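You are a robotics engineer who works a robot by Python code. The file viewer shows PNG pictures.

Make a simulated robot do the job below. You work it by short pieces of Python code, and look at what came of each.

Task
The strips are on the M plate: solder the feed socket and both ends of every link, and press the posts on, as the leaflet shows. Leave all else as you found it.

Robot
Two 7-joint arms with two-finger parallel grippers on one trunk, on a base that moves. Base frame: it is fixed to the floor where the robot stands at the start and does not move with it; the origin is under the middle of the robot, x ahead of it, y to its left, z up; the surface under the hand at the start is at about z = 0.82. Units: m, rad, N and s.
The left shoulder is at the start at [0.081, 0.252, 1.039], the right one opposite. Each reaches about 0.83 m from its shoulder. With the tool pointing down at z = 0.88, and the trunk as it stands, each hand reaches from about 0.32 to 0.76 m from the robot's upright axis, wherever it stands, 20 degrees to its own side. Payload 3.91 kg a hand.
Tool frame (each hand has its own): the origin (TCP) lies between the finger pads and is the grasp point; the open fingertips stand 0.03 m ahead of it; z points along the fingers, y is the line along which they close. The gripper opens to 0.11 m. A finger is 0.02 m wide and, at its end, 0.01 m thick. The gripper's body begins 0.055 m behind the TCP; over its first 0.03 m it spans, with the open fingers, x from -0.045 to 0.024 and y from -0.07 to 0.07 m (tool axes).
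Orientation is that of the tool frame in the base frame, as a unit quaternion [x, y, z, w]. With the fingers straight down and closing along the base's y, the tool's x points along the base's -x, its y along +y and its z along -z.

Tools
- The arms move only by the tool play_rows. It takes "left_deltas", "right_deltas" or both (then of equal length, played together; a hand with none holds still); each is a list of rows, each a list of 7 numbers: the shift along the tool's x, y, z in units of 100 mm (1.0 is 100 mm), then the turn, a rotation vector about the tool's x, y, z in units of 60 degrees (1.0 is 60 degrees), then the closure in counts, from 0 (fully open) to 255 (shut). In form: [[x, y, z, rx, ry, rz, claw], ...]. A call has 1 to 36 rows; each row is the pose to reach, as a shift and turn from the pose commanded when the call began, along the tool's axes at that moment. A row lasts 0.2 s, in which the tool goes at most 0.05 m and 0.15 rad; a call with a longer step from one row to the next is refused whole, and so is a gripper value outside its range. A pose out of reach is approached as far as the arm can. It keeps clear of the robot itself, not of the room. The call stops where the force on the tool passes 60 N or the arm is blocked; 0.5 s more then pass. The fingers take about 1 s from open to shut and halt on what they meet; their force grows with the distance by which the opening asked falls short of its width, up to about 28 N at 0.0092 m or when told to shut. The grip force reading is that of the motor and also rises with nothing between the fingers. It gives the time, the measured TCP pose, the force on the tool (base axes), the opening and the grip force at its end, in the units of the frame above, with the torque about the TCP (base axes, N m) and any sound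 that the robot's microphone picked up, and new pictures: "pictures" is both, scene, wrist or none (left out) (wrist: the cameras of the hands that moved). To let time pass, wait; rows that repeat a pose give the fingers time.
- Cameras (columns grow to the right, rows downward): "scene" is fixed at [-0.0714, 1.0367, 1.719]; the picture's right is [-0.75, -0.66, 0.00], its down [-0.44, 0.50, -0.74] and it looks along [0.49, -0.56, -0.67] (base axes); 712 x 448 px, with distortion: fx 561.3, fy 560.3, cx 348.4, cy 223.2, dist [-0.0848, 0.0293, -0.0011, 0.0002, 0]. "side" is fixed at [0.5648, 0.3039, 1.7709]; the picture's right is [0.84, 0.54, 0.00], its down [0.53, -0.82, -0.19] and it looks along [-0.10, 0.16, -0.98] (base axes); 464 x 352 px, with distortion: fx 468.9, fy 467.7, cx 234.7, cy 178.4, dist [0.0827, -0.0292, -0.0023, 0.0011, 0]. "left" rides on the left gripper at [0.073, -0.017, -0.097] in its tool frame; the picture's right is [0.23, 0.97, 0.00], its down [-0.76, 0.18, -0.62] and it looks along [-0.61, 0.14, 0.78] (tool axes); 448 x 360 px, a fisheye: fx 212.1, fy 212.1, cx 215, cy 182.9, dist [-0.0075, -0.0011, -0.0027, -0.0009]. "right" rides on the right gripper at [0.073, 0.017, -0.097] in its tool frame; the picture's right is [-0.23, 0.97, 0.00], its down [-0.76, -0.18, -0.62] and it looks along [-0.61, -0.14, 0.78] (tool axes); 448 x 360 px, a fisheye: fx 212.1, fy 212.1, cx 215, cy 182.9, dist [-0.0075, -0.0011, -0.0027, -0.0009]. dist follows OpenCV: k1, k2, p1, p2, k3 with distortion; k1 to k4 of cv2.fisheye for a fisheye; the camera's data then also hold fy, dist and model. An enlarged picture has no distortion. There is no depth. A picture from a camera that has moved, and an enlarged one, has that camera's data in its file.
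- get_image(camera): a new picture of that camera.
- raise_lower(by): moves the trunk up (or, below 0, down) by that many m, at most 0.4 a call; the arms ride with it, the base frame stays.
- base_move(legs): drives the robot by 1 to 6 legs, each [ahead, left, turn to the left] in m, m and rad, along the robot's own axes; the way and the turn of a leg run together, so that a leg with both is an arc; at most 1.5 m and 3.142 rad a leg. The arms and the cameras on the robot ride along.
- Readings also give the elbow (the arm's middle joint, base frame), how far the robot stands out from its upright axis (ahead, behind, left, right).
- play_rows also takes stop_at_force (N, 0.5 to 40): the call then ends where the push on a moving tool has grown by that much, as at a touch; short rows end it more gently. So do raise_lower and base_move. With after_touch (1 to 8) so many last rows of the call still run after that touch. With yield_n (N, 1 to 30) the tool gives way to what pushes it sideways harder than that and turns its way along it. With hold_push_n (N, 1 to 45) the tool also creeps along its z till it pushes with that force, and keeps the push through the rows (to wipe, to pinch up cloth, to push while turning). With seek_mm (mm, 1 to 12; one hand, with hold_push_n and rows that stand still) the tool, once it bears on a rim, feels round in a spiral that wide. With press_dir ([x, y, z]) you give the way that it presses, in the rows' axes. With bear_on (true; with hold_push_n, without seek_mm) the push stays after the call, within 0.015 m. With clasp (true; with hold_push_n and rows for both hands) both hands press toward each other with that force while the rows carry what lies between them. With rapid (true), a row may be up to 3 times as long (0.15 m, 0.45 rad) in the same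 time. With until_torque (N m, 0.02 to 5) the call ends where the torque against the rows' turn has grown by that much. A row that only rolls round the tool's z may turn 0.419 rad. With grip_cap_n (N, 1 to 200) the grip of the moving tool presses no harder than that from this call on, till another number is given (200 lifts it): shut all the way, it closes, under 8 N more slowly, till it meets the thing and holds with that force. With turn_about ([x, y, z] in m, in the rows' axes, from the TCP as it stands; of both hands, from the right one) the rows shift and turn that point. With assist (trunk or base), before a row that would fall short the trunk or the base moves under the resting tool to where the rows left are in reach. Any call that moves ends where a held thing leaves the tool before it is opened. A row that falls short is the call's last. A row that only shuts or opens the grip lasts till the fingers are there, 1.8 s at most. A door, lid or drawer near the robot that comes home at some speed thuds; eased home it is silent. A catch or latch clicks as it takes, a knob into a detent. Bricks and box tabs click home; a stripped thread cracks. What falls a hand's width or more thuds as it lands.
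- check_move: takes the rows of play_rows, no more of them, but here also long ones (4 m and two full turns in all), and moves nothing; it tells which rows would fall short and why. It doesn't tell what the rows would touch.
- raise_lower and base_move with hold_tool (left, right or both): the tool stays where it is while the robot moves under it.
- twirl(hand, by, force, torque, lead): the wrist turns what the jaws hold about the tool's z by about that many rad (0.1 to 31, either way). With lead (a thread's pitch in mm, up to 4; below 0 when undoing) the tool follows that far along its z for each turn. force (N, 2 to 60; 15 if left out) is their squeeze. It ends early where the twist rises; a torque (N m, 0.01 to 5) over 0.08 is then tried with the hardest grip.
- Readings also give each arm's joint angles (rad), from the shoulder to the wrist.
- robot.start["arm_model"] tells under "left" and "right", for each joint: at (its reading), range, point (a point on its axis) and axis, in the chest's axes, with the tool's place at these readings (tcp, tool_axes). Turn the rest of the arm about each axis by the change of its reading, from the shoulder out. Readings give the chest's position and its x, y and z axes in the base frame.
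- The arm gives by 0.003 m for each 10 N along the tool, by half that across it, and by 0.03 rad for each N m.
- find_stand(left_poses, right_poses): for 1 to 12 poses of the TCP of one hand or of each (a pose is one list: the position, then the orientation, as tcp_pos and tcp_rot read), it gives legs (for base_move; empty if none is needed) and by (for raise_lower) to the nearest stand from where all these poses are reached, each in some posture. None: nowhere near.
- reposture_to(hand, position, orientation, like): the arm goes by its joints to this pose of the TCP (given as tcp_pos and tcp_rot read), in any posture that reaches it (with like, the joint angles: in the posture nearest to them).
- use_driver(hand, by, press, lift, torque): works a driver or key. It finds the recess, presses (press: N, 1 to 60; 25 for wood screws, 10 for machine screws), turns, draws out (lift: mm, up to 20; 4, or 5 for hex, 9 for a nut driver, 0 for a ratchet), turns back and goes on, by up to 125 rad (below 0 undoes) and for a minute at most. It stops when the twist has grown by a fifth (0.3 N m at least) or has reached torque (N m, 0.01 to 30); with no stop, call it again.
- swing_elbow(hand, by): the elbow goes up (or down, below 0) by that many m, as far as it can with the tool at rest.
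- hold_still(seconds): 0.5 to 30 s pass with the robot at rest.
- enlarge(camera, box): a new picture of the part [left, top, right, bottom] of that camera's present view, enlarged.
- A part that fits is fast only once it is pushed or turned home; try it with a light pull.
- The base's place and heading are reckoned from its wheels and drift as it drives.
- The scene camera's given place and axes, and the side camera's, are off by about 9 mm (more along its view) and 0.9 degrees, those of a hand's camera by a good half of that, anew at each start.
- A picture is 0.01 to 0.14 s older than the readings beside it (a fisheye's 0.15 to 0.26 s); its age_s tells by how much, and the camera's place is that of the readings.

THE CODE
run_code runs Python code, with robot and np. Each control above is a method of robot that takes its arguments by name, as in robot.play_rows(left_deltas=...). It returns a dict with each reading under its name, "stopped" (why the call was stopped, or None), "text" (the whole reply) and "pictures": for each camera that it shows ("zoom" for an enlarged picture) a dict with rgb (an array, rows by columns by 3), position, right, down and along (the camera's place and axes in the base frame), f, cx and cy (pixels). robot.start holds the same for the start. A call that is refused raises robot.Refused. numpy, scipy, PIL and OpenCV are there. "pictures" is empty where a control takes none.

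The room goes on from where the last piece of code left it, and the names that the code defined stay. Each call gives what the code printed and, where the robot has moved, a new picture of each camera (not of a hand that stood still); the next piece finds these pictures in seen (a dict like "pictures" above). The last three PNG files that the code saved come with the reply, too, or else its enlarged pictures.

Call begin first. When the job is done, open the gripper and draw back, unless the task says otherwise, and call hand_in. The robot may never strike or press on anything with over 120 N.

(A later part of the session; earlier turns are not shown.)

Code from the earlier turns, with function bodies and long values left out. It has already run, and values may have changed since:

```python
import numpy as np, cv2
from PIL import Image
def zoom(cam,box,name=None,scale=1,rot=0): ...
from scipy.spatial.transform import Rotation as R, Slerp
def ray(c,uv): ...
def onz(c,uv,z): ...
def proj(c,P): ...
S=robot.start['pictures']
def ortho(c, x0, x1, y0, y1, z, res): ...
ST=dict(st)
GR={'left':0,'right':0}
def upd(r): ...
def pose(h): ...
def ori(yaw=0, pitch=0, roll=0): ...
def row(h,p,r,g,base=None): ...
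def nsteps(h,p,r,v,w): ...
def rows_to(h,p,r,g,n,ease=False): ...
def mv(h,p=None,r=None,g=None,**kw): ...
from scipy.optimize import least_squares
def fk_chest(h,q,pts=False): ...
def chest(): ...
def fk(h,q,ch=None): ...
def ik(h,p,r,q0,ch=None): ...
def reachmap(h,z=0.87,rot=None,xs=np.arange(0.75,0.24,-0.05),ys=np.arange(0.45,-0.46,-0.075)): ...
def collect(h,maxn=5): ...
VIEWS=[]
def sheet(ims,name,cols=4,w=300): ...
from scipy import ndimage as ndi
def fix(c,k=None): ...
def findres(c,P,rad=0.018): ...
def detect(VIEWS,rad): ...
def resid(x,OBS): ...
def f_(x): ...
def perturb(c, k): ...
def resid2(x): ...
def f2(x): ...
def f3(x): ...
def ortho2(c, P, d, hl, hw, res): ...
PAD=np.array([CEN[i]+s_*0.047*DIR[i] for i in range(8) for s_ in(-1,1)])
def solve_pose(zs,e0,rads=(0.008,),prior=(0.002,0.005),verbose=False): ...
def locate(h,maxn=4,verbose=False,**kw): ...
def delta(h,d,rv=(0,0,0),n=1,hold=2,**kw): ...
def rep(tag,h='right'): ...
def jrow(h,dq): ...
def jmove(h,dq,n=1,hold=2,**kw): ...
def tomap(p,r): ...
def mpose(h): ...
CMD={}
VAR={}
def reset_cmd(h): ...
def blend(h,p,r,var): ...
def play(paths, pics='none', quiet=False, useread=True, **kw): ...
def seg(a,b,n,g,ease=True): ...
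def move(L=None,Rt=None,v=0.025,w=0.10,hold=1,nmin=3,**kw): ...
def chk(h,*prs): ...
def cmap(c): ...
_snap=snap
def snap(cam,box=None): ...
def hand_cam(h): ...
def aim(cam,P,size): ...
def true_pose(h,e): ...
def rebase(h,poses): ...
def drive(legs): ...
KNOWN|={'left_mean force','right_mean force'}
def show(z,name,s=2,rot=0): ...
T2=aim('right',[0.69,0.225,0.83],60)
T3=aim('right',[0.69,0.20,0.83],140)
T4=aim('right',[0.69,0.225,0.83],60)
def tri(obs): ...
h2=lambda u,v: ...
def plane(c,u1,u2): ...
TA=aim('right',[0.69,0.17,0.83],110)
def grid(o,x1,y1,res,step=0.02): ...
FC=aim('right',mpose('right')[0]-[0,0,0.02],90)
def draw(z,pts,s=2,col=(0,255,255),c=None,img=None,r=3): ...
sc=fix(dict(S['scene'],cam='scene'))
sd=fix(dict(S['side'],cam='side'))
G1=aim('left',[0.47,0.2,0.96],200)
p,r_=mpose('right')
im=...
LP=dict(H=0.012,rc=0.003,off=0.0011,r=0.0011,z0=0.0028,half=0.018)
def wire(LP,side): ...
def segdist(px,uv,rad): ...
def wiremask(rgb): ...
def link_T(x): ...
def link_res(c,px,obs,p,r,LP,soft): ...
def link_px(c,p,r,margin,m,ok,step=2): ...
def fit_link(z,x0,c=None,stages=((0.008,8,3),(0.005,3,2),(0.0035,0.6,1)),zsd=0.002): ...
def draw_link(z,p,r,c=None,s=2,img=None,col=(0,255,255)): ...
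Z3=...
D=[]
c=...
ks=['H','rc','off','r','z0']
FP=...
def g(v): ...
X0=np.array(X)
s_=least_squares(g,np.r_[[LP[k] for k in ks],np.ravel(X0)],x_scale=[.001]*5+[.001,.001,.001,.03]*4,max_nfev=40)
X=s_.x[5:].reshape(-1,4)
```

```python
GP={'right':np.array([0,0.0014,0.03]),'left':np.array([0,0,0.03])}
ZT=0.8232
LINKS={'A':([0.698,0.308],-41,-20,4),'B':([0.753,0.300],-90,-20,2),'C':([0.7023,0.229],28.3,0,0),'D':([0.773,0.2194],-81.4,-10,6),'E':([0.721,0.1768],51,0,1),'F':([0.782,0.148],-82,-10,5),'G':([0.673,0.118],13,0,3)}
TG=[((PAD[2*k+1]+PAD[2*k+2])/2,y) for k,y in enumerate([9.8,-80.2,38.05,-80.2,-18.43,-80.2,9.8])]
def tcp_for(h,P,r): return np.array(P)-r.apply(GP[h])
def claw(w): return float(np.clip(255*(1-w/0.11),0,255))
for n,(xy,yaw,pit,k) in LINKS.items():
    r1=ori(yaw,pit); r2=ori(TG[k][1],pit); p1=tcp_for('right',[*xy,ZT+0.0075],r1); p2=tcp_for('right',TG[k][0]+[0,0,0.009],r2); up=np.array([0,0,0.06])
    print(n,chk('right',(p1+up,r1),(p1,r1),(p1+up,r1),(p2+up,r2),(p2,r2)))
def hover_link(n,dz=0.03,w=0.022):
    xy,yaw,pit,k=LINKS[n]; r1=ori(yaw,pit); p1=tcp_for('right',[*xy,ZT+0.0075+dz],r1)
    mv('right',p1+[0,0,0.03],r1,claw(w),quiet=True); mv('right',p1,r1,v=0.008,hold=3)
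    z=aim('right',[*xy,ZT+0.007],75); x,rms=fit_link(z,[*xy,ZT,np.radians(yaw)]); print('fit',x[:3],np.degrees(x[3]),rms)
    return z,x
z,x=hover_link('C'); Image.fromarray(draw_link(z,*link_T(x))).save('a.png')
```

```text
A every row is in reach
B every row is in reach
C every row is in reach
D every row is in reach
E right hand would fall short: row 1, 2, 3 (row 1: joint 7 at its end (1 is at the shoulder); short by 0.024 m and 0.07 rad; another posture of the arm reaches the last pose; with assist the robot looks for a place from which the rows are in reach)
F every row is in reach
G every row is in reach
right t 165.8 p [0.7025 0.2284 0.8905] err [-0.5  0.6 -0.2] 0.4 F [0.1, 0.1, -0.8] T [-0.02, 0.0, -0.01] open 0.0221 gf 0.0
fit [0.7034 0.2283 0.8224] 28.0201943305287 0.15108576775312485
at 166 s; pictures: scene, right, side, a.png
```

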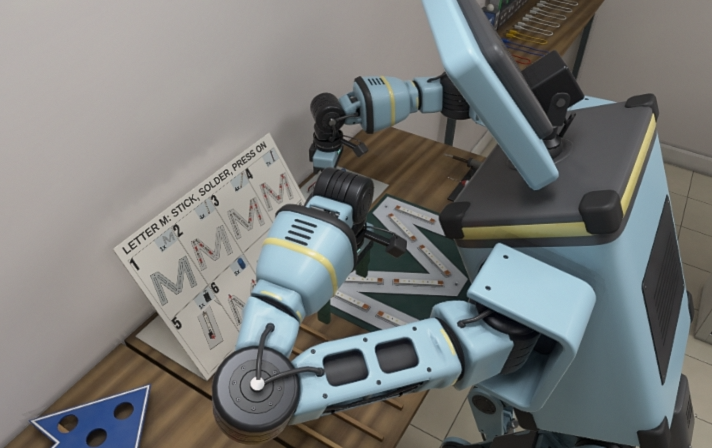

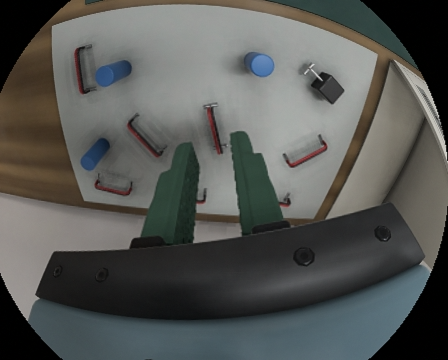

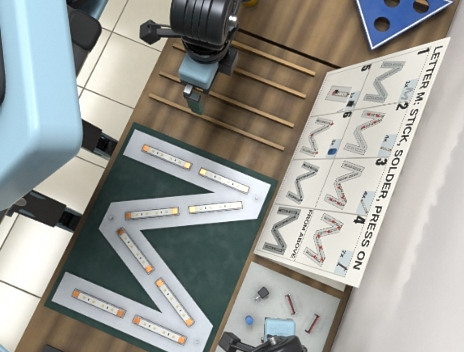

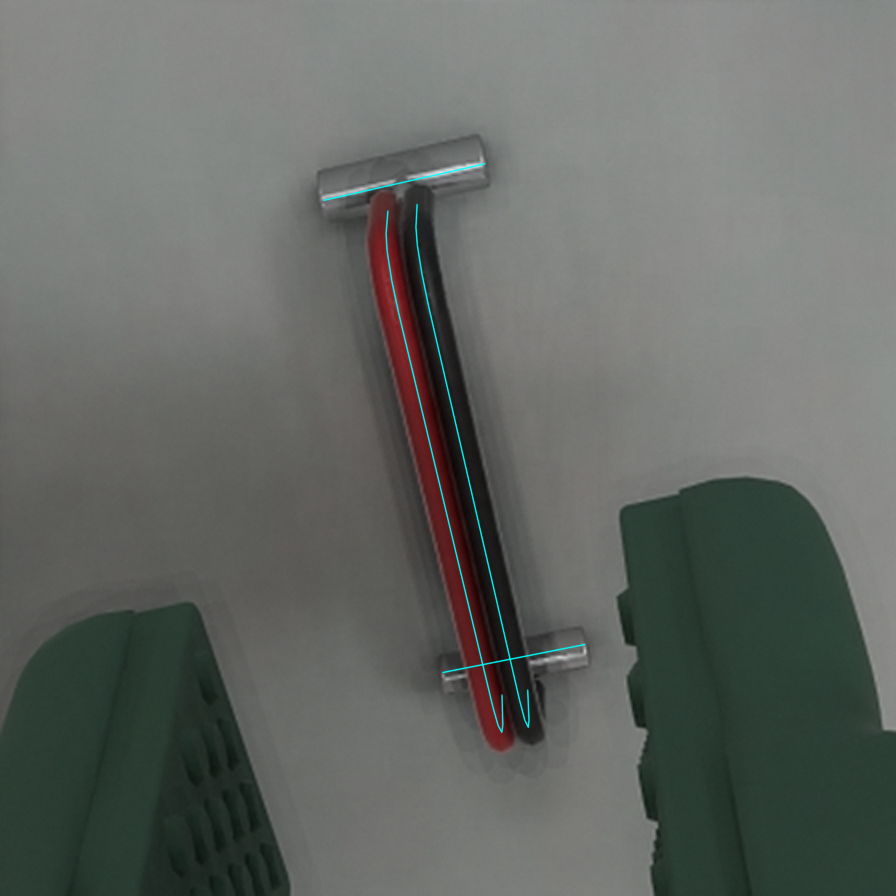

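```python
def rel_err(h,x):
    # link (as seen from the present reading) against the grip point
    p,r=mpose(h); G=p+r.apply(GP[h]); d=np.array(x[:3])+[0,0,0.0075]-G
    yaw=np.arctan2(*(r.apply([0,1,0])[[1,0]]))-np.pi/2
    return d,(x[3]-yaw+np.pi)%(2*np.pi)-np.pi
def shift(h,d,dyaw=0,n=4,hold=2,g=None,about=None,**kw):
    p,r=CMD[h]; Q=R.from_euler('z',dyaw); a=p+r.apply(GP[h] if about is None else about)
    return mv(h,a+Q.apply(p-a)+d,Q*r,g,nmin=n,hold=hold,v=0.006,quiet=True,**kw)
def center_link(x,tries=6):
    for i in range(tries):
        z=aim('right',x[:3]+[0,0,0.007],80); x,rms=fit_link(z,x,stages=((0.006,4,2),(0.0035,0.6,1))); d,dy=rel_err('right',x)
        loc=R.from_euler('z',x[3]).inv().apply(d); print('err along,lat,z',(loc*1e3).round(2),'yaw',round(np.degrees(dy),2),'rms',round(rms,3),'z',round(x[2],4))
        if abs(loc[1])<0.0005 and abs(loc[0])<0.002 and abs(loc[2])<0.0016 and abs(dy)<0.03: return z,x,True
        if i<tries-1: shift('right',d*0.6,dy*0.7)
    return z,x,False
d,dy=rel_err('right',x); print(d,dy)
shift('right',d*[1,1,0],dy); shift('right',d*[0,0,1],n=8)
z,x,ok=center_link(x); print(ok,ST['right_ft_force'])
Image.fromarray(draw_link(z,*link_T(x))).save('a.png')
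```

```text
[ 0.0017 -0.0012 -0.0305] -0.009864128844368825
err along,lat,z [ 0.3   0.27 -0.57] yaw -0.14 rms 0.189 z 0.8208
True [0.0, -0.1, -0.1]
at 169 s; pictures: scene, right, side, a.png
```

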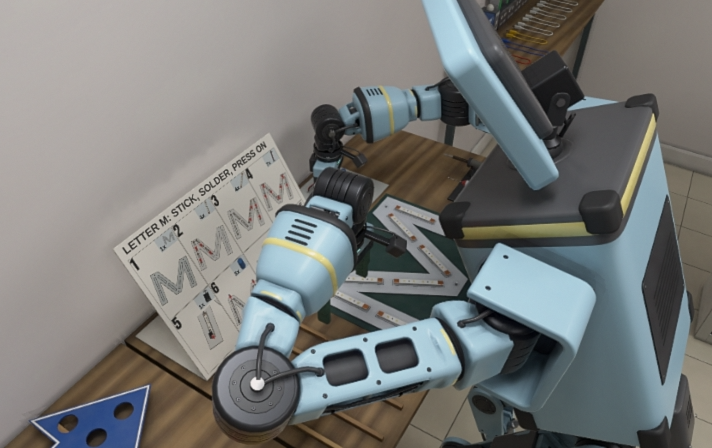

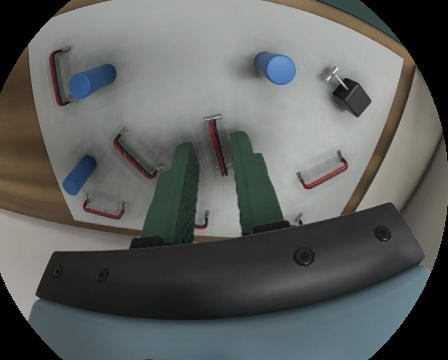

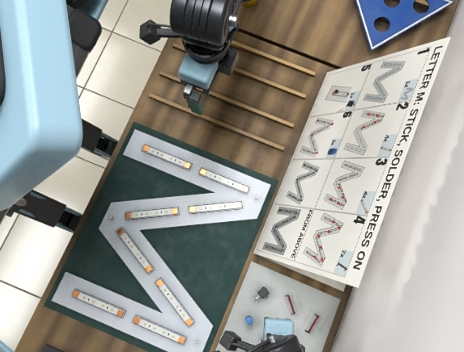

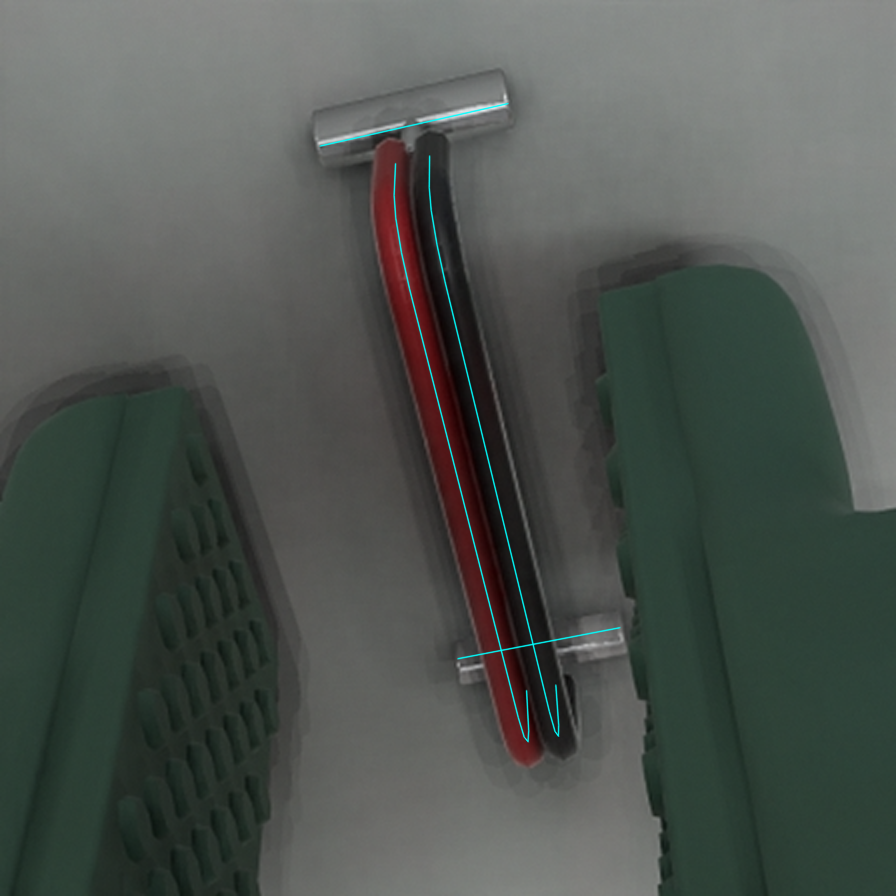

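```python
def grip(h,w,n=6,hold=2,**kw):
    g0=GR[h]; g1=claw(w); p,r=CMD[h]
    gs=[g0+(g1-g0)*(i+1)/n for i in range(n)]+[g1]*hold
    return play({h:[(p,r,g) for g in gs]},**kw)
x[2]=ZT; x,rms=fit_link(z,x,stages=((0.006,4,2),(0.0035,0.6,1)),zsd=0.00002); print(x,rms,rel_err('right',x))
def to_tool(h,p,r):
    P,Q=mpose(h); return Q.inv().apply(p-P),Q.inv()*r
def from_tool(PQ,pr):
    P,Q=PQ; return P+Q.apply(pr[0]),Q*pr[1]
INH=to_tool('right',*link_T(x)); print(INH[0])
grip('right',0.001,n=4,hold=3)
z1=aim('right',from_tool(mpose('right'),INH)[0]+[0,0,0.007],80); im1=draw_link(z1,*from_tool(mpose('right'),INH))
shift('right',np.array([0,0,0.04]),n=8)
print(ST['right_opening'],ST['right_grasp_force'])
z2=aim('right',from_tool(mpose('right'),INH)[0]+[0,0,0.007],80); im2=draw_link(z2,*from_tool(mpose('right'),INH))
sheet([im1,im2],'a.png',2,600)
```

```text
[0.7022 0.2276 0.8232 0.4879] 0.20120583616114823 (array([-0.0013, -0.0001,  0.0018]), np.float64(-0.002755979458289204))
[0.0012 0.0019 0.0357]
right t 171.6 p [0.7048 0.2267 0.8602] err [ 0.4 -0.1  0.4] 0.2 F [0.6, -0.2, 2.1] T [-0.01, -0.01, 0.02] open 0.0034 gf 28.1
0.0034 27.8
at 174 s; pictures: scene, right, side, a.png
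```

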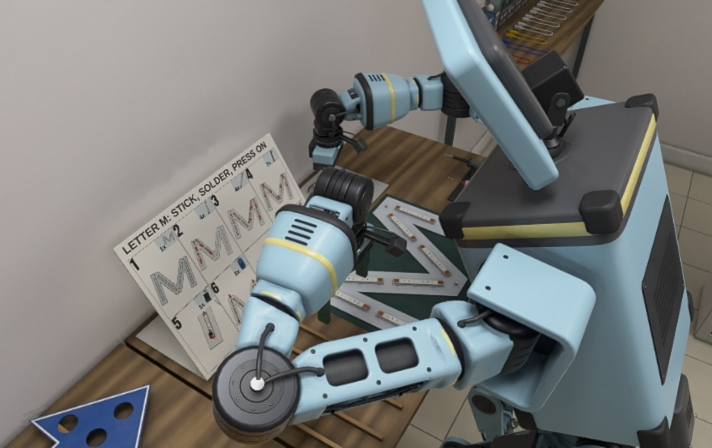

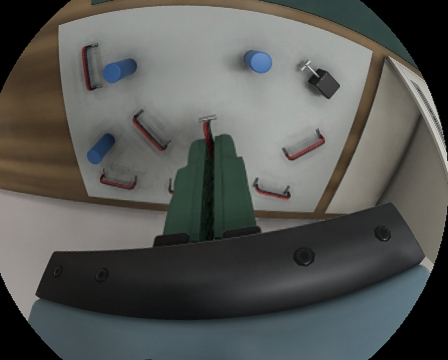

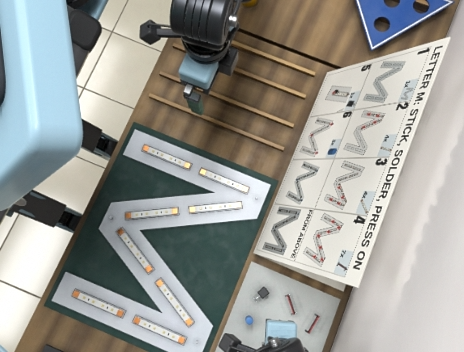

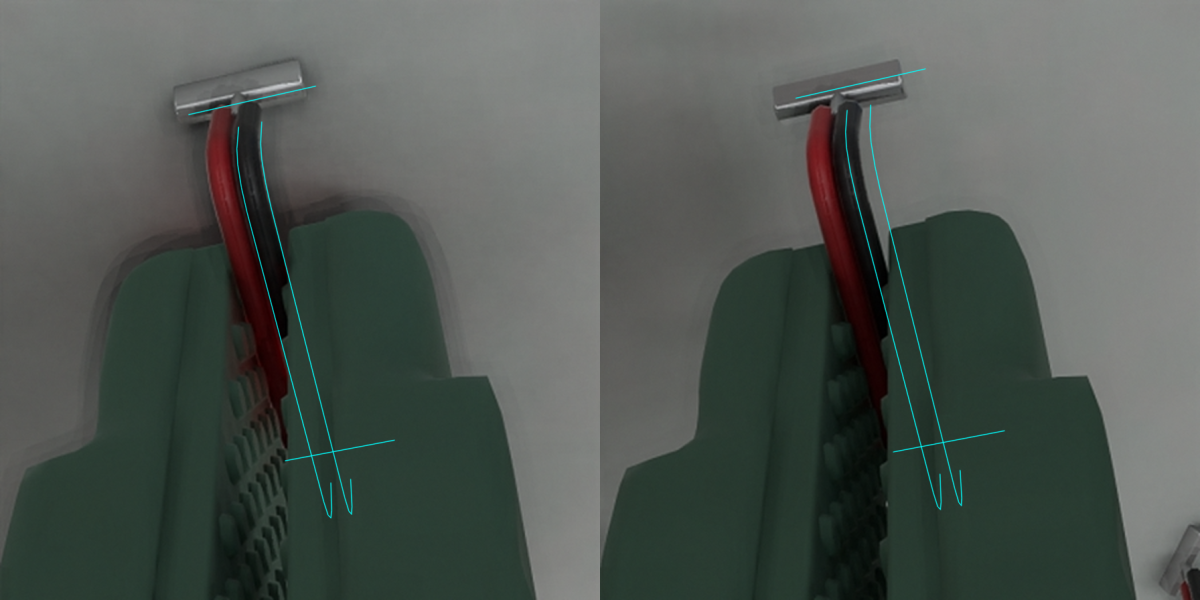

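```python
def cam_in_tool(z):
    p,r=z['tcp']; M=np.stack([z['right'],z['down'],z['along']],1)
    return r.inv().apply(z['position']-p),r.inv()*R.from_matrix(M)
MOUNT={}
for h in('right','left'):
    L=[cam_in_tool(v[0]) for v in VIEWS[:15] if v[0]['cam']==h]
    if h=='right': L+=[cam_in_tool(q) for q in(T2,T4,TA,FC,z,z1,z2)]
    P=np.array([l[0] for l in L]); Rm=R.concatenate([l[1] for l in L]); m=Rm.mean()
    print(h,P.mean(0)*1e3,P.std(0)*1e3,((Rm*m.inv()).as_rotvec()*1e3).std(0)); print((P*1e3).round(1).tolist())
    MOUNT[h]=(P.mean(0),m)
```

```text
right [ 72.1226  16.367  -97.0043] [0.7997 0.9604 0.6898] [1.404  1.4238 1.8961]
[[71.6, 15.5, -96.4], [70.6, 18.1, -97.8], [72.5, 16.3, -96.9], [71.5, 16.2, -97.0], [72.7, 15.3, -96.4], [73.6, 15.9, -98.6], [72.5, 17.0, -96.9], [72.1, 15.9, -96.5], [72.2, 15.5, -97.3], [71.0, 17.5, -97.7], [73.0, 17.9, -97.0], [72.0, 14.8, -96.8], [73.0, 17.1, -97.1], [71.4, 16.1, -95.6]]
left [ 73.7014 -16.839  -97.8493] [0.8436 0.799  0.625 ] [0.919  0.4106 1.3477]
[[73.9, -17.3, -98.1], [73.2, -17.1, -97.8], [72.8, -16.8, -98.4], [73.9, -17.6, -97.8], [75.7, -15.6, -97.7], [73.5, -17.5, -98.9], [73.8, -15.5, -96.7], [72.9, -17.3, -97.4]]
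at 174 s; pictures: none, as the robot has not moved
```

```python
def cam_tcp(z):
    M=R.from_matrix(np.stack([z['right'],z['down'],z['along']],1)); mp,mr=MOUNT[z['cam']]
    r=M*mr.inv(); return z['position']-r.apply(mp),r
def snap(cam,box=None):
    c=_snap(cam,box)
    if cam in('left','right'): c=cmap(c); c['tcp']=cam_tcp(c)
    return c
for q in(z,z1,z2,FC): q['tcp']=cam_tcp(q)
GP['right']=np.array([0.0011,0.0003,0.0307])
def to_tool(PQ,pr):
    P,Q=PQ; return Q.inv().apply(pr[0]-P),Q.inv()*pr[1]
def epose(z,e): return z['tcp'][0]+e[:3],R.from_rotvec(e[3:])*z['tcp'][1]
def rel_err(z,x):
    p,r=z['tcp']; G=p+r.apply(GP[z['cam']]); d=np.array(x[:3])+[0,0,0.0075]-G
    yaw=np.arctan2(*(r.apply([0,1,0])[[1,0]]))-np.pi/2
    return d,(x[3]-yaw+np.pi)%(2*np.pi)-np.pi
INH=to_tool(z['tcp'],link_T(x)); print(INH[0],rel_err(z,x))
sheet([draw_link(q,*from_tool(q['tcp'],INH)) for q in(z1,z2)],'a.png',2,600)
# carry to above the first gap, and bring the left camera to look from the side
def place_pose(k,INH,dz,FR=0.0016):
    P,yaw=TG[k]; r=R.from_euler('z',yaw,degrees=True)*INH[1].inv(); return P+[0,0,FR+dz]-r.apply(INH[0]),r
mv('right',CMD['right'][0]+[0,0,0.03],quiet=True)
p,r_=place_pose(0,INH,0.06); mv('right',p,r_)
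p,r_=place_pose(0,INH,0.012); mv('right',p,r_,v=0.008,hold=3)
e,zs=locate('right',verbose=True)
zz=aim('right',TG[0][0],90); Image.fromarray(draw(zz,PAD[1:3],c=perturb(fix(zz),e),img=draw_link(zz,*from_tool(zz['tcp'],INH)))).save('b.png')
print(from_tool(epose(zs[0],e),INH)[0]-TG[0][0])
```

```text
[0.0014 0.0036 0.0356] (array([-0.0018,  0.0028,  0.0026]), np.float64(-0.0010556200896818524))
right t 178.1 p [0.3938 0.4337 0.929 ] err [ 1.1  0.9 -0.3] 0.2 F [0.2, 0.5, -0.4] T [-0.04, -0.01, 0.03] open 0.0034 gf 28.4
right t 180.0 p [0.3925 0.4323 0.8813] err [-0.2 -0.5  0. ] 0.2 F [0.5, -0.1, -1.0] T [-0.03, -0.04, 0.01] open 0.0034 gf 28.0
pnp n 7 rms 0.018 e [-0.15  0.83 -0.18  0.29 -0.35  1.41] sd [0.05 0.03 0.07 0.38 0.69 0.17]
[-0.0002  0.0003  0.0128]
at 180 s; pictures: scene, right, side, a.png, b.png
```

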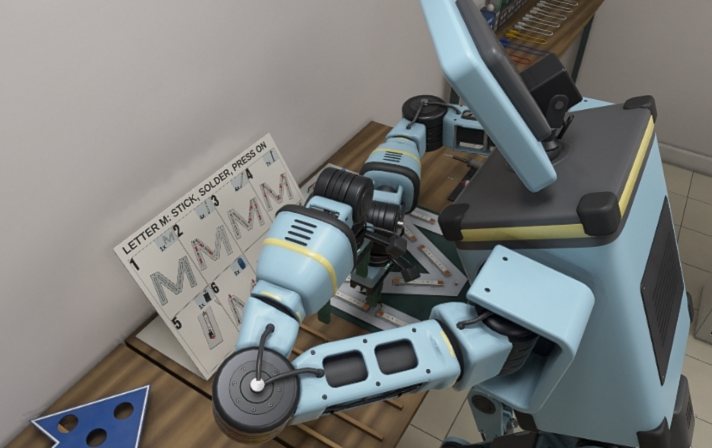

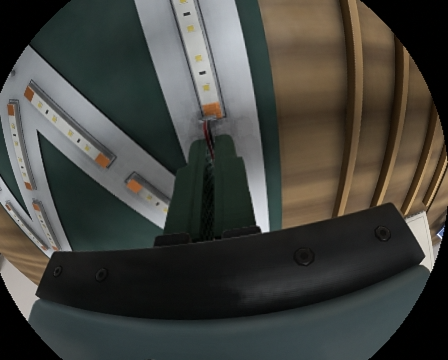

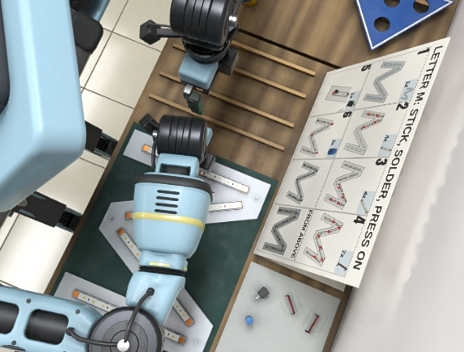

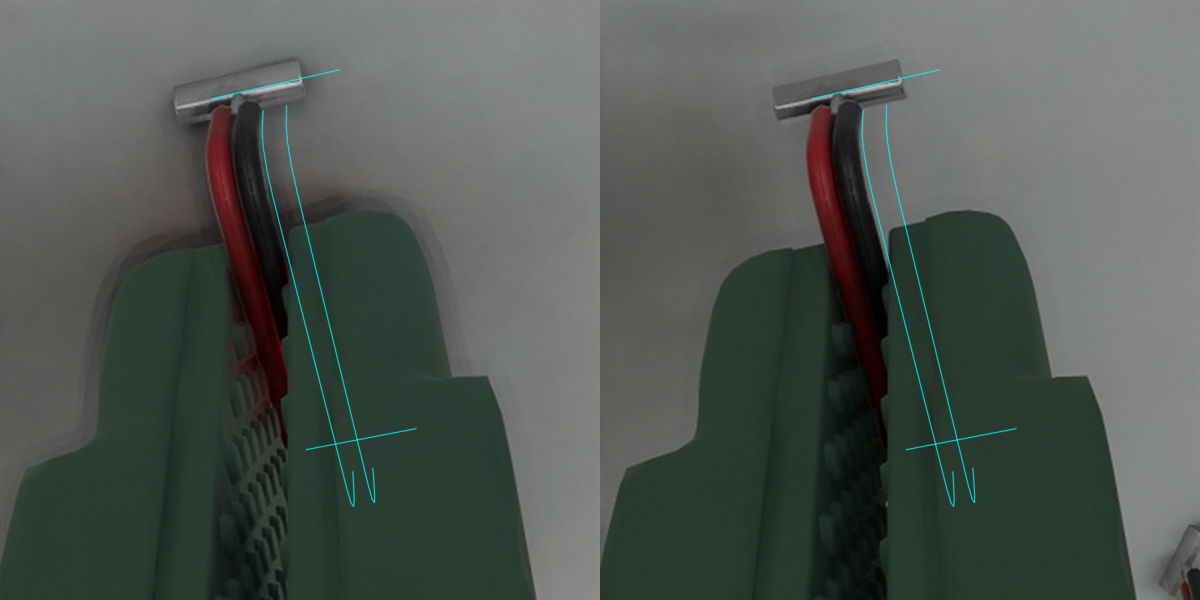

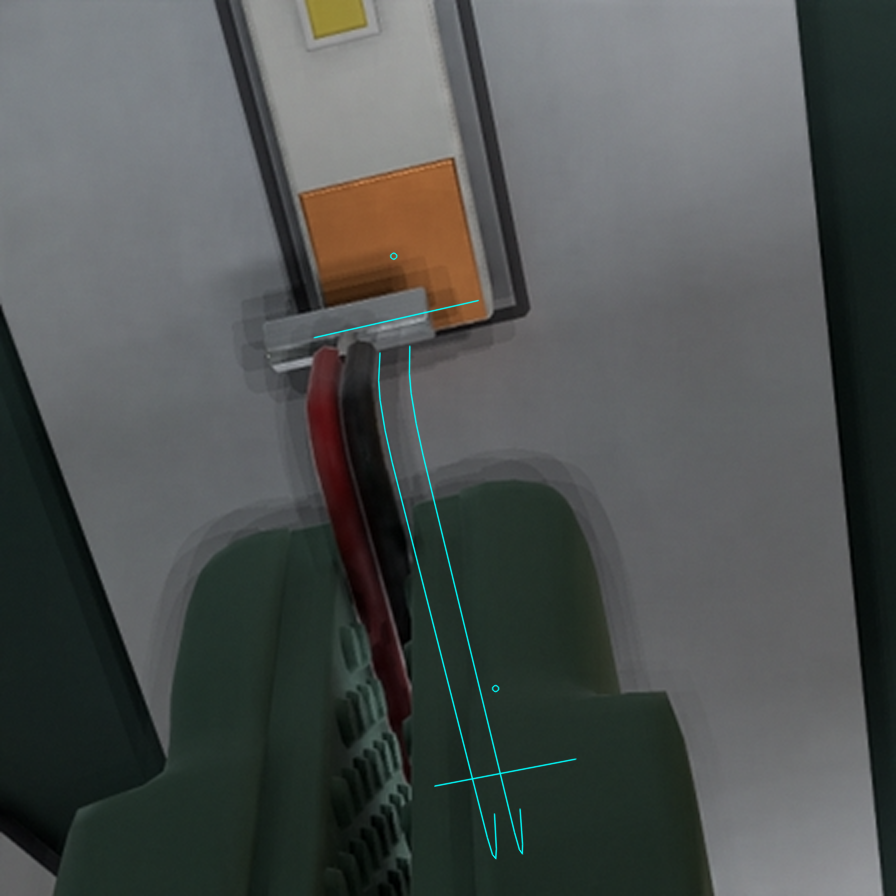

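```python
def centred(INH,pit):
    p=INH[0].copy(); p[1]=GP['right'][1]
    return p,ori(0,pit).inv()
INH=centred(INH,0)
def meanF(h,s=0.8):
    r=upd(robot.hold_still(seconds=s)); return np.array(r.get(h+'_mean force',r[h+'_ft_force']))
def place_err(k,INH,FR=0.0016):
    e,zs=locate('right',3); tp=epose(zs[0],e); p,r=from_tool(tp,INH)
    d=TG[k][0]+[0,0,FR]-p; ax=r.apply([1,0,0]); dy=(np.radians(TG[k][1])-np.arctan2(ax[1],ax[0])+np.pi)%(2*np.pi)-np.pi
    return d,dy,e,tp
def servo_to(k,INH,dz,tries=4,tol=0.0006):
    for i in range(tries):
        d,dy,e,tp=place_err(k,INH); blend('right',*tp,0.6); VAR['right']+=0.05
        print(' err',(d*1e3).round(2),round(np.degrees(dy),2))
        if np.hypot(d[0],d[1])<tol and abs(d[2]+dz)<0.0012: break
        if i<tries-1: mv('right',*place_pose(k,INH,dz),v=0.003,nmin=4,hold=3,quiet=True)
    return d,e
d,e=servo_to(0,INH,0.004)
F0=meanF('right'); print(F0)
zz=aim('right',TG[0][0],90); Image.fromarray(draw(zz,PAD[1:3],c=perturb(fix(zz),e),img=draw_link(zz,*from_tool(zz['tcp'],INH)))).save('b.png')
zs_=aim('scene',TG[0][0],40); show(zs_,'a.png',1.3)
```

```text
err [ -0.39   2.97 -11.12] -0.2
 err [ 0.36  0.01 -3.  ] 0.3
[ 0.12 -0.17 -0.2 ]
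at 182 s; pictures: scene, right, side, b.png, a.png
```

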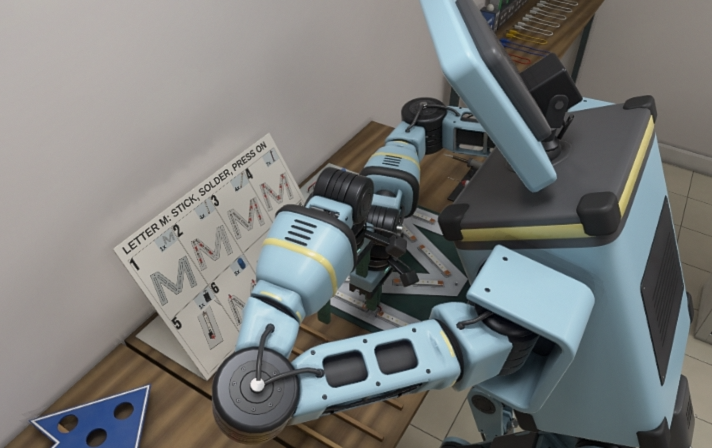

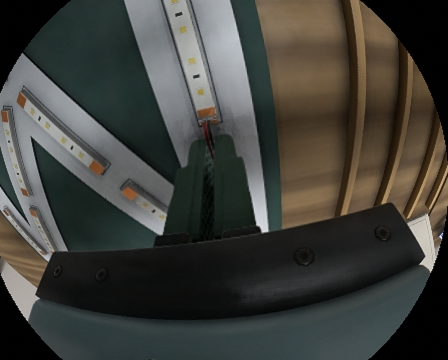

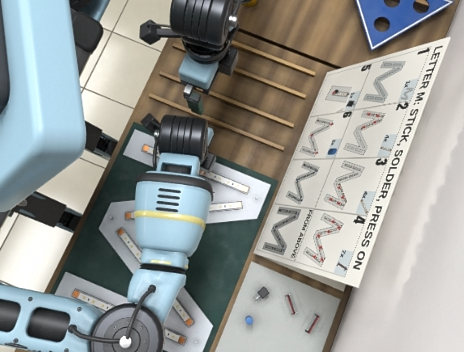

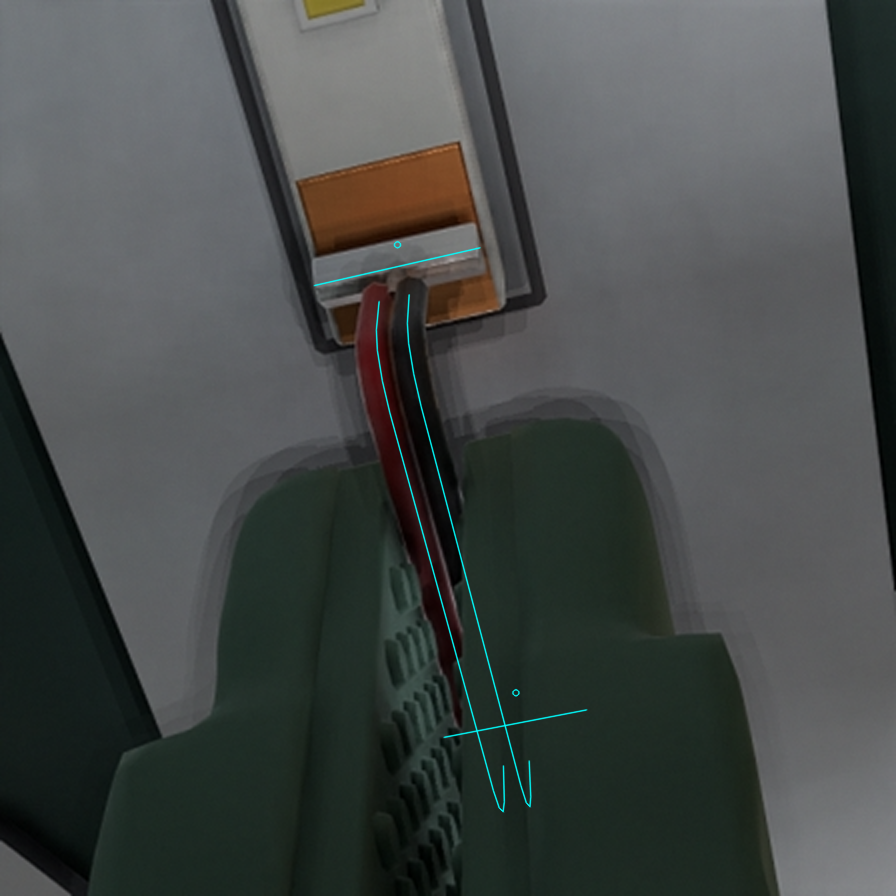

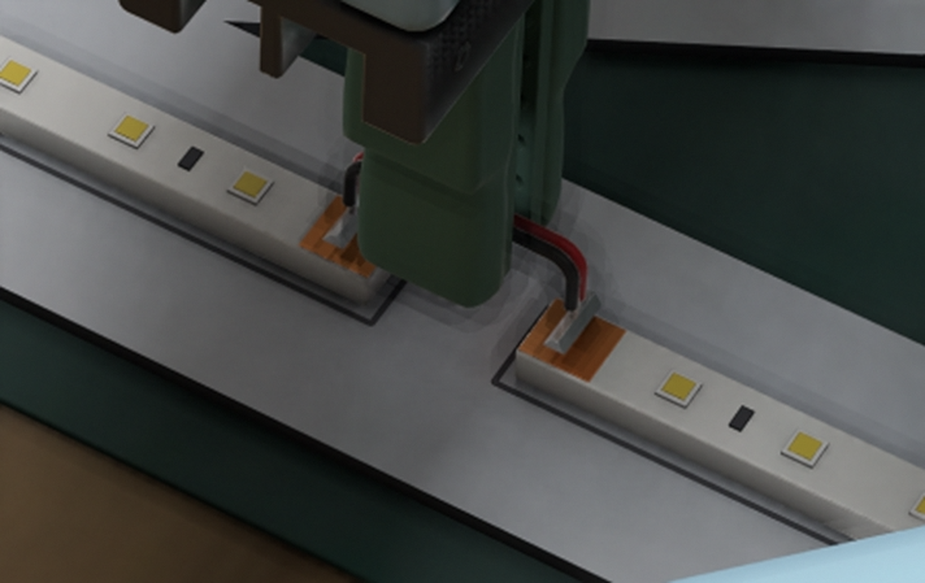

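```python
def touch_down(k,INH,start=0.001,step=0.0008,maxn=6,thr=0.9):
    F0=meanF('right')
    for i in range(maxn):
        dz=start-i*step; p,r=place_pose(k,INH,dz)
        mv('right',p,r,v=0.001,nmin=3,hold=2,quiet=True); F=meanF('right')-F0
        d,dy,e,tp=place_err(k,INH); print('  dz',round(dz*1e3,1),'F',F.round(1),'err',(d*1e3).round(2),round(np.degrees(dy),2))
        if F[2]>thr: break
    return d,e
d,e=touch_down(0,INH)
zz=aim('right',TG[0][0],90); Image.fromarray(draw(zz,PAD[1:3],c=perturb(fix(zz),e),img=draw_link(zz,*from_tool(zz['tcp'],INH)))).save('b.png')
```

```text
dz 1.0 F [-0.4  0.3  0.1] err [ 0.3   0.18 -1.07] 0.31
  dz 0.2 F [-0.1  0.1  0.1] err [ 0.3   0.16 -0.07] 0.29
  dz -0.6 F [0.3 0.5 2.1] err [0.32 0.15 0.21] 0.31
at 189 s; pictures: scene, right, side, b.png
```

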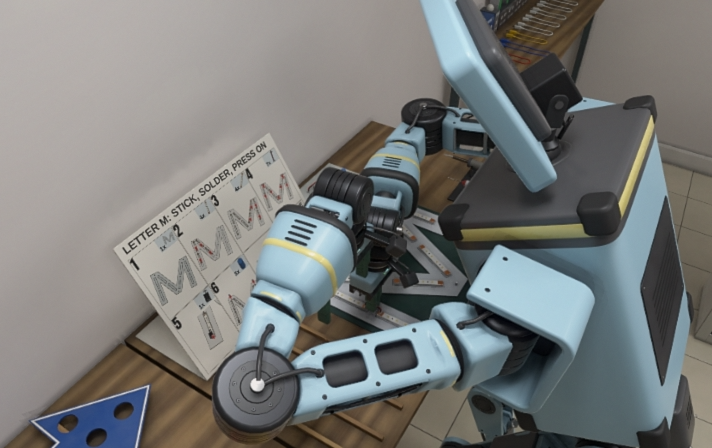

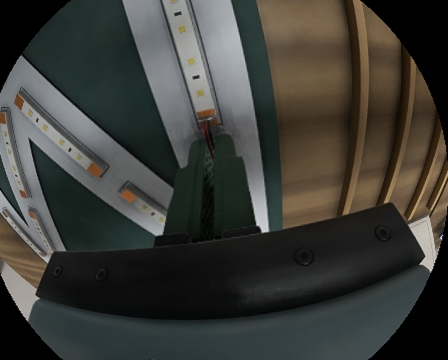

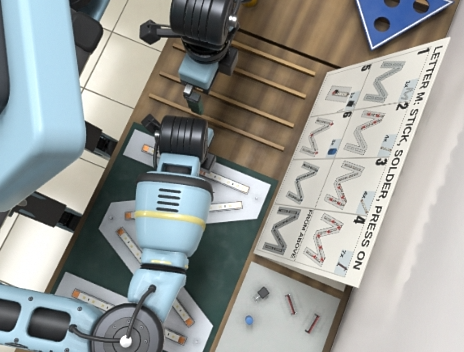

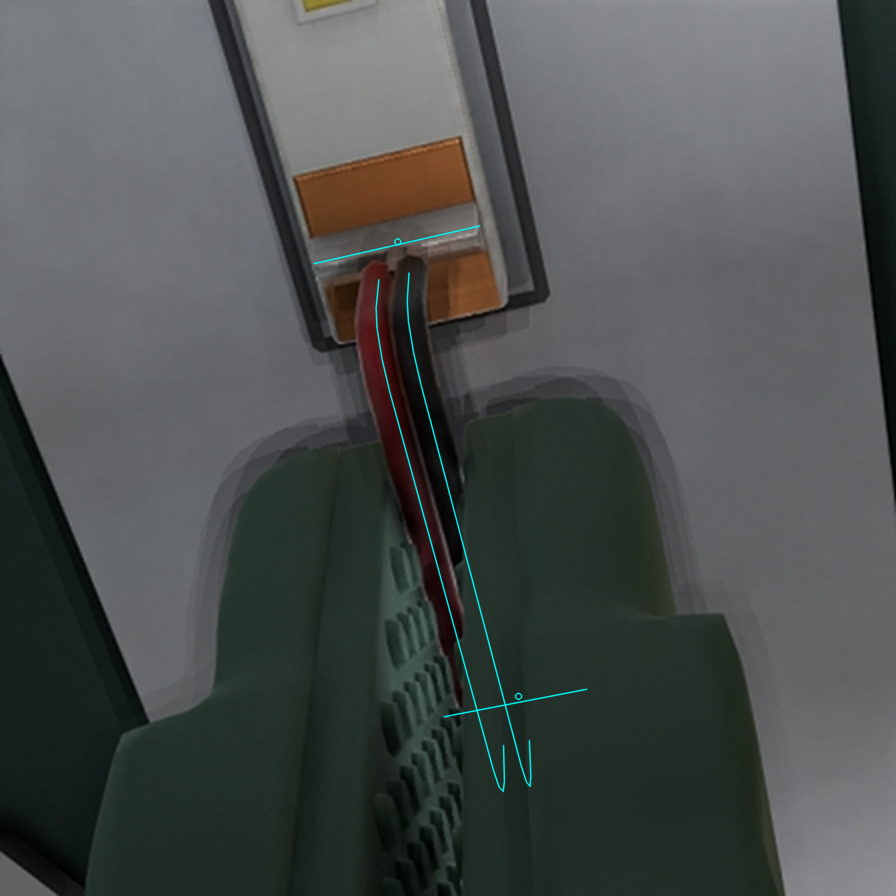

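```python
def release_and_look(k,w=0.02):
    grip('right',w,n=8,hold=1,quiet=True)
    shift('right',np.array([0,0,0.03]),n=8)
    e,zs=locate('right',3); zz=aim('right',TG[k][0],80); c=perturb(fix(zz),e)
    yaw=np.radians(TG[k][1]); im=draw_link(zz,TG[k][0]+[0,0,0.0015],R.from_euler('z',yaw),c=c)
    return zz,im
zz,im=release_and_look(0); Image.fromarray(im).save('a.png')
```

```text
at 194 s; pictures: scene, right, side, a.png
```

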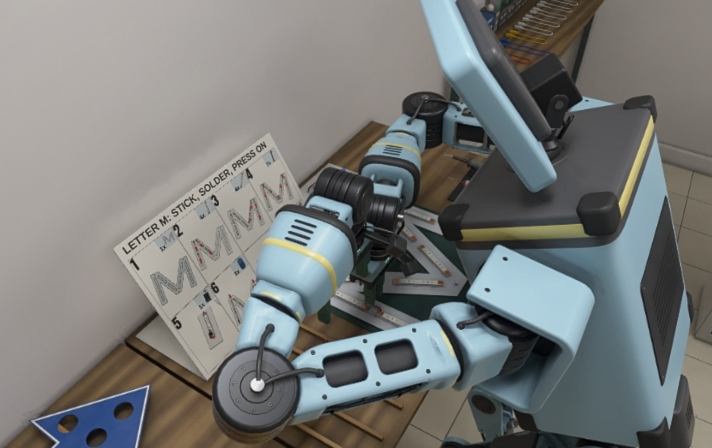

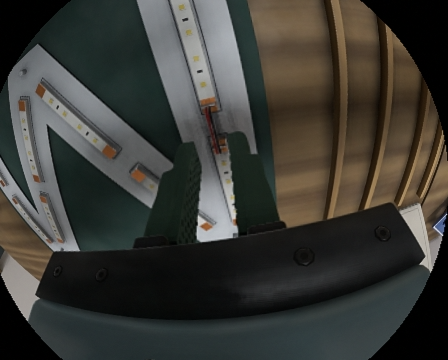

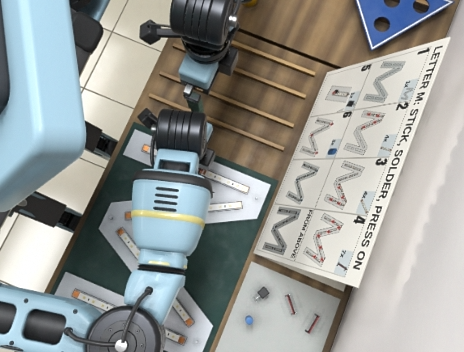

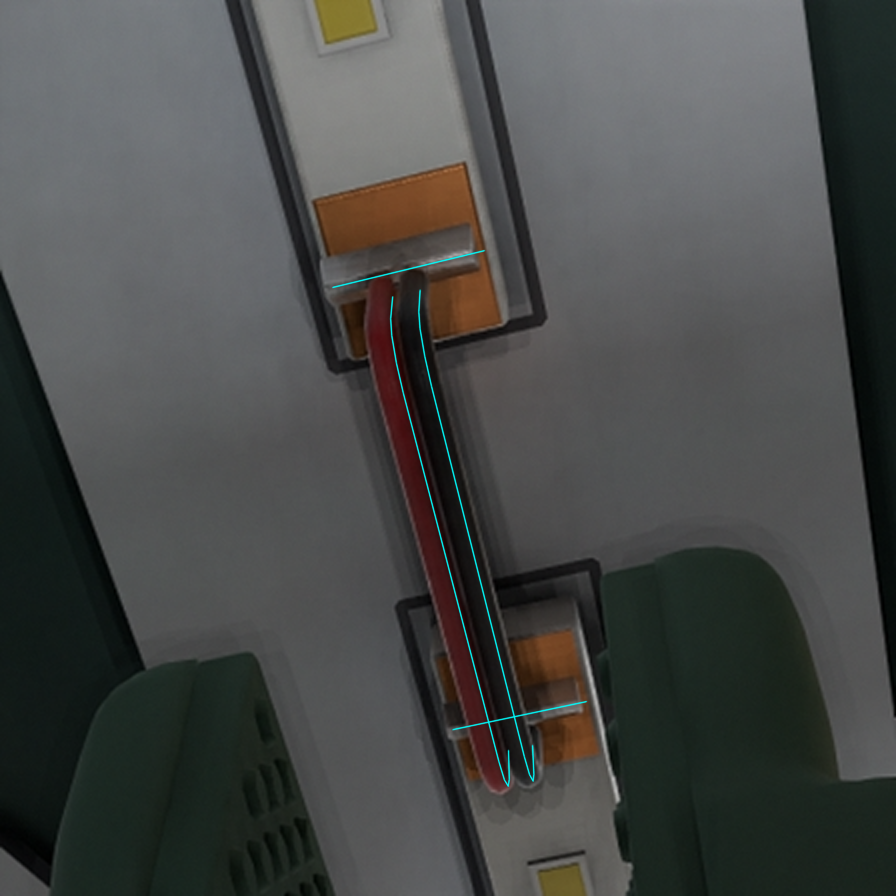

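```python
mv('left',[0.33,0.66,1.03],ori(10),quiet=True)
def fitl(z,x): 
    x=np.array(x,float); x[2]=ZT
    return fit_link(z,x,zsd=0.00002)
def pick_link(n,w=0.02,yawlim=None):
    xy,yaw,pit,k=LINKS[n]; gy=yaw if yawlim is None else yawlim
    r1=ori(gy,pit); p1=tcp_for('right',[*xy,ZT+0.0075+0.03],r1)
    mv('right',[*CMD['right'][0][:2],max(CMD['right'][0][2],0.93)],quiet=True)
    mv('right',p1+[0,0,0.03],r1,claw(w),quiet=True); mv('right',p1,r1,v=0.008,hold=3,quiet=True)
    z=aim('right',[*xy,ZT+0.007],75); x,rms=fitl(z,[*xy,ZT,np.radians(yaw)]); print('fit',x[:3],np.degrees(x[3]),rms)
    ims=[draw_link(z,*link_T(x))]
    if rms>0.3 or np.linalg.norm(x[:2]-xy)>0.006: return None,ims
    blend('right',*z['tcp'],0.5)
    r1=ori(np.degrees(x[3]) if yawlim is None else yawlim,pit); p1=tcp_for('right',x[:3]+[0,0,0.0075],r1)
    mv('right',p1+[0,0,0.012],r1,v=0.004,quiet=True); mv('right',p1,r1,v=0.002,hold=2,quiet=True)
    for i in range(5):
        z=aim('right',x[:3]+[0,0,0.007],80); x,rms=fitl(z,x); d,dy=rel_err(z,x)
        loc=R.from_euler('z',x[3]).inv().apply(d); print(' along,lat,z',(loc*1e3).round(2),'yaw',round(np.degrees(dy),2),'rms',round(rms,3))
        if abs(loc[1])<0.0005 and abs(loc[0])<0.002 and abs(loc[2])<0.0016: break
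        if i<4: shift('right',d*0.8,dy*0.7 if yawlim is None else 0,n=5)
    ims.append(draw_link(z,*link_T(x)))
    if rms>0.35 or abs(loc[1])>0.002: return None,ims
    INH=centred(to_tool(z['tcp'],link_T(x)),pit); print('INH',INH[0])
    grip('right',0.001,n=4,hold=3,quiet=True)
    shift('right',np.array([0,0,0.05]),n=8); print('open',ST['right_opening'],ST['right_grasp_force'])
    z2=aim('right',from_tool(mpose('right'),INH)[0]+[0,0,0.007],80); ims.append(draw_link(z2,*from_tool(z2['tcp'],INH)))
    return INH,ims
def place_link(k,INH):
    mv('right',[*CMD['right'][0][:2],max(CMD['right'][0][2],0.93)],quiet=True)
    mv('right',*place_pose(k,INH,0.06),quiet=True)
    mv('right',*place_pose(k,INH,0.010),v=0.008,hold=3,quiet=True)
    servo_to(k,INH,0.004)
    d,e=touch_down(k,INH)
    zz=aim('right',TG[k][0],90); im=draw(zz,PAD[2*k+1:2*k+3],c=perturb(fix(zz),e),img=draw_link(zz,*from_tool(zz['tcp'],INH)))
    if np.hypot(d[0],d[1])>0.0012: print('NOT RELEASED'); return [im]
    return [im,release_and_look(k)[1]]
INH,ims=pick_link('F',w=0.018); sheet(ims,'a.png',3,448)
```

```text
right t 202.6 p [0.7847 0.1333 0.898 ] err [ 2.1 -8.3  7.2] 7.6 F [-13.7, -4.1, 2.6] T [0.28, -0.96, 0.1] open 0.0185 gf 0.0
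STOPPED stopped in row 7 (right hand): the force on the tool passed its limit at 63 N (the readings are from after the stop); the commanded pose is now the measured one
>> stops so far: 1, the hardest at 63 N
>> stopped in row 7 (right hand): the force on the tool passed its limit at 63 N (the readings are from after the stop); the commanded pose is now the measured one
fit [0.7798 0.1468 0.8232] -90.99369185176693 0.2712790182543832
NOTE off by [-2.8  0.5 10.1]
>> stops so far: 1, the hardest at 63 N
right t 205.7 p [0.7816 0.1276 0.8721] err [  2.1 -12.9  11.3] 5.8 F [-12.3, -3.8, 0.4] T [0.29, -0.72, 0.0] open 0.0185 gf 0.1
STOPPED stopped in row 5 (right hand): the force on the tool passed its limit at 67 N (the readings are from after the stop); the commanded pose is now the measured one
>> stops so far: 2, the hardest at 67 N
>> stopped in row 5 (right hand): the force on the tool passed its limit at 67 N (the readings are from after the stop); the commanded pose is now the measured one
 along,lat,z [-14.47  -7.87 -11.13] yaw 1.41 rms 0.258
>> stops so far: 2, the hardest at 67 N
 along,lat,z [ 1.25 -0.42 -1.83] yaw 1.56 rms 0.323
>> stops so far: 2, the hardest at 67 N
 along,lat,z [0.89 0.7  0.01] yaw 0.39 rms 0.296
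>> stops so far: 2, the hardest at 67 N
 along,lat,z [0.68 0.46 0.26] yaw 0.22 rms 0.303
INH [-0.0008  0.0003  0.0377]
>> stops so far: 2, the hardest at 67 N
NOTE off by [ 1.5  2.7 -7.8]
>> stops so far: 2, the hardest at 67 N
open 0.0034 28.2
at 215 s; hardest force stop 67 N; pictures: scene, right, left, side, a.png
```

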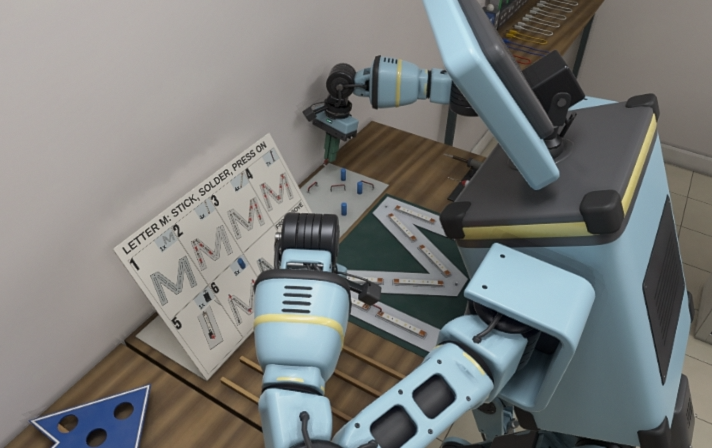

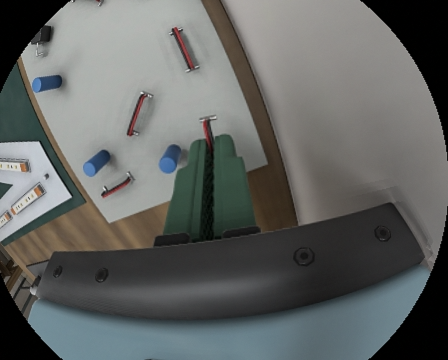

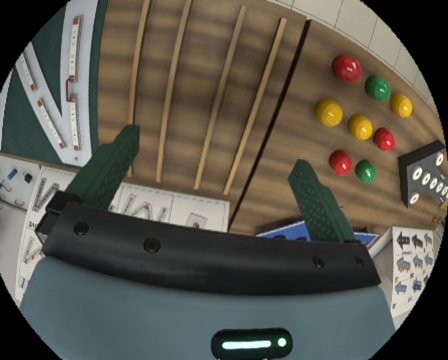

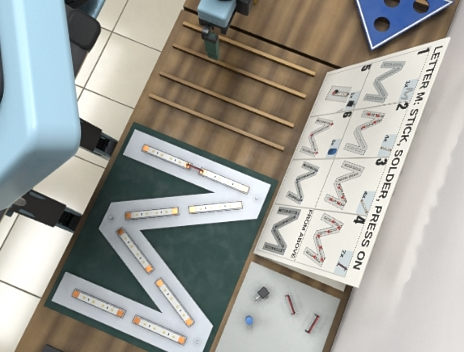

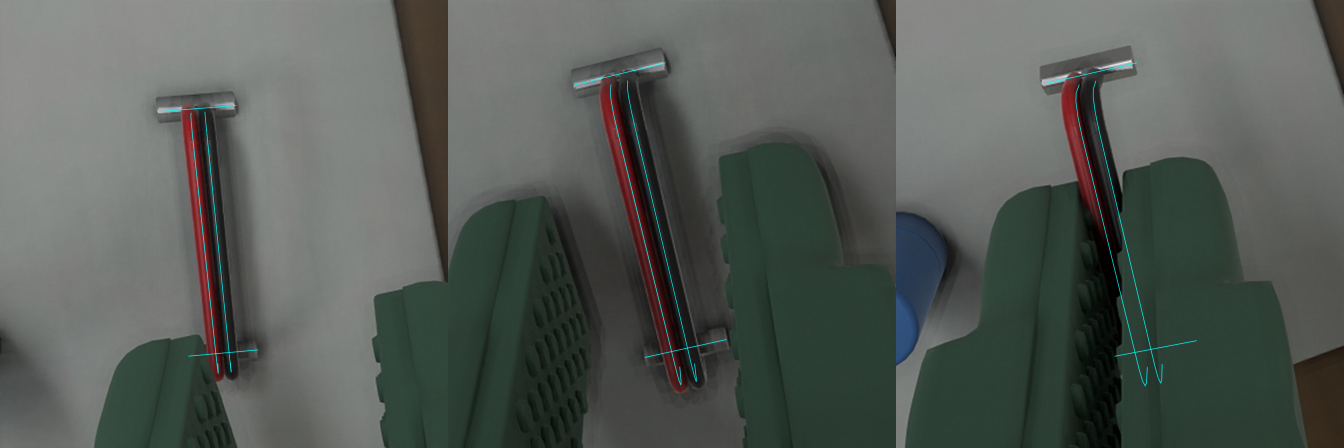

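```python
KNOWN|={'stops so far'}
class Stop(Exception): pass
_play=play
def play(paths,allow=False,**kw):
    r=_play(paths,**kw)
    if not allow:
        if r['stopped']: raise Stop(r['stopped'])
        if 'out of reach' in r['text']: 
            for h in paths: reset_cmd(h)
            raise Stop('out of reach')
        for h in paths:
            if np.linalg.norm(ST[h+'_ft_force'])>12: raise Stop('force %s'%ST[h+'_ft_force'])
    return r
U=np.array([np.cos(np.radians(9.8)),np.sin(np.radians(9.8)),0]); V=np.array([-U[1],U[0],0])
p,r_=mpose('right'); print(p,p@U,r_.as_matrix(),ST['right_ft_force'],ST['right_ft_torque'],ST['right_joint angles'])
RHELD=r_
reset_cmd('right'); mv('right',p-0.06*U+[0,0,0.01],v=0.008,hold=3)
print(mpose('right')[1].as_matrix())
show(snap('scene',[280,50,400,190]),'a.png',1.3)
```

```text
[0.7774 0.1401 0.9039] 0.7898580210955921 [[-0.0098  0.9986  0.0517]
 [ 0.9858  0.001   0.1679]
 [ 0.1676  0.0526 -0.9845]] [-11.8, -2.0, -7.9] [0.03, -0.37, 0.07] [1.96, 0.532, -1.485, 0.976, -1.55, 1.417, -0.976]
NOTE off by [5.6 0.  6.2]
right t 216.9 p [0.7239 0.1299 0.9201] err [5.6 0.  6.2] 0.3 F [-0.1, -0.8, 0.2] T [-0.01, -0.01, 0.02] open 0.0034 gf 27.9
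[[-0.0054  0.9988  0.0492]
 [ 0.9854 -0.0031  0.1704]
 [ 0.1704  0.0494 -0.9841]]
at 217 s; pictures: scene, right, side, a.png
```

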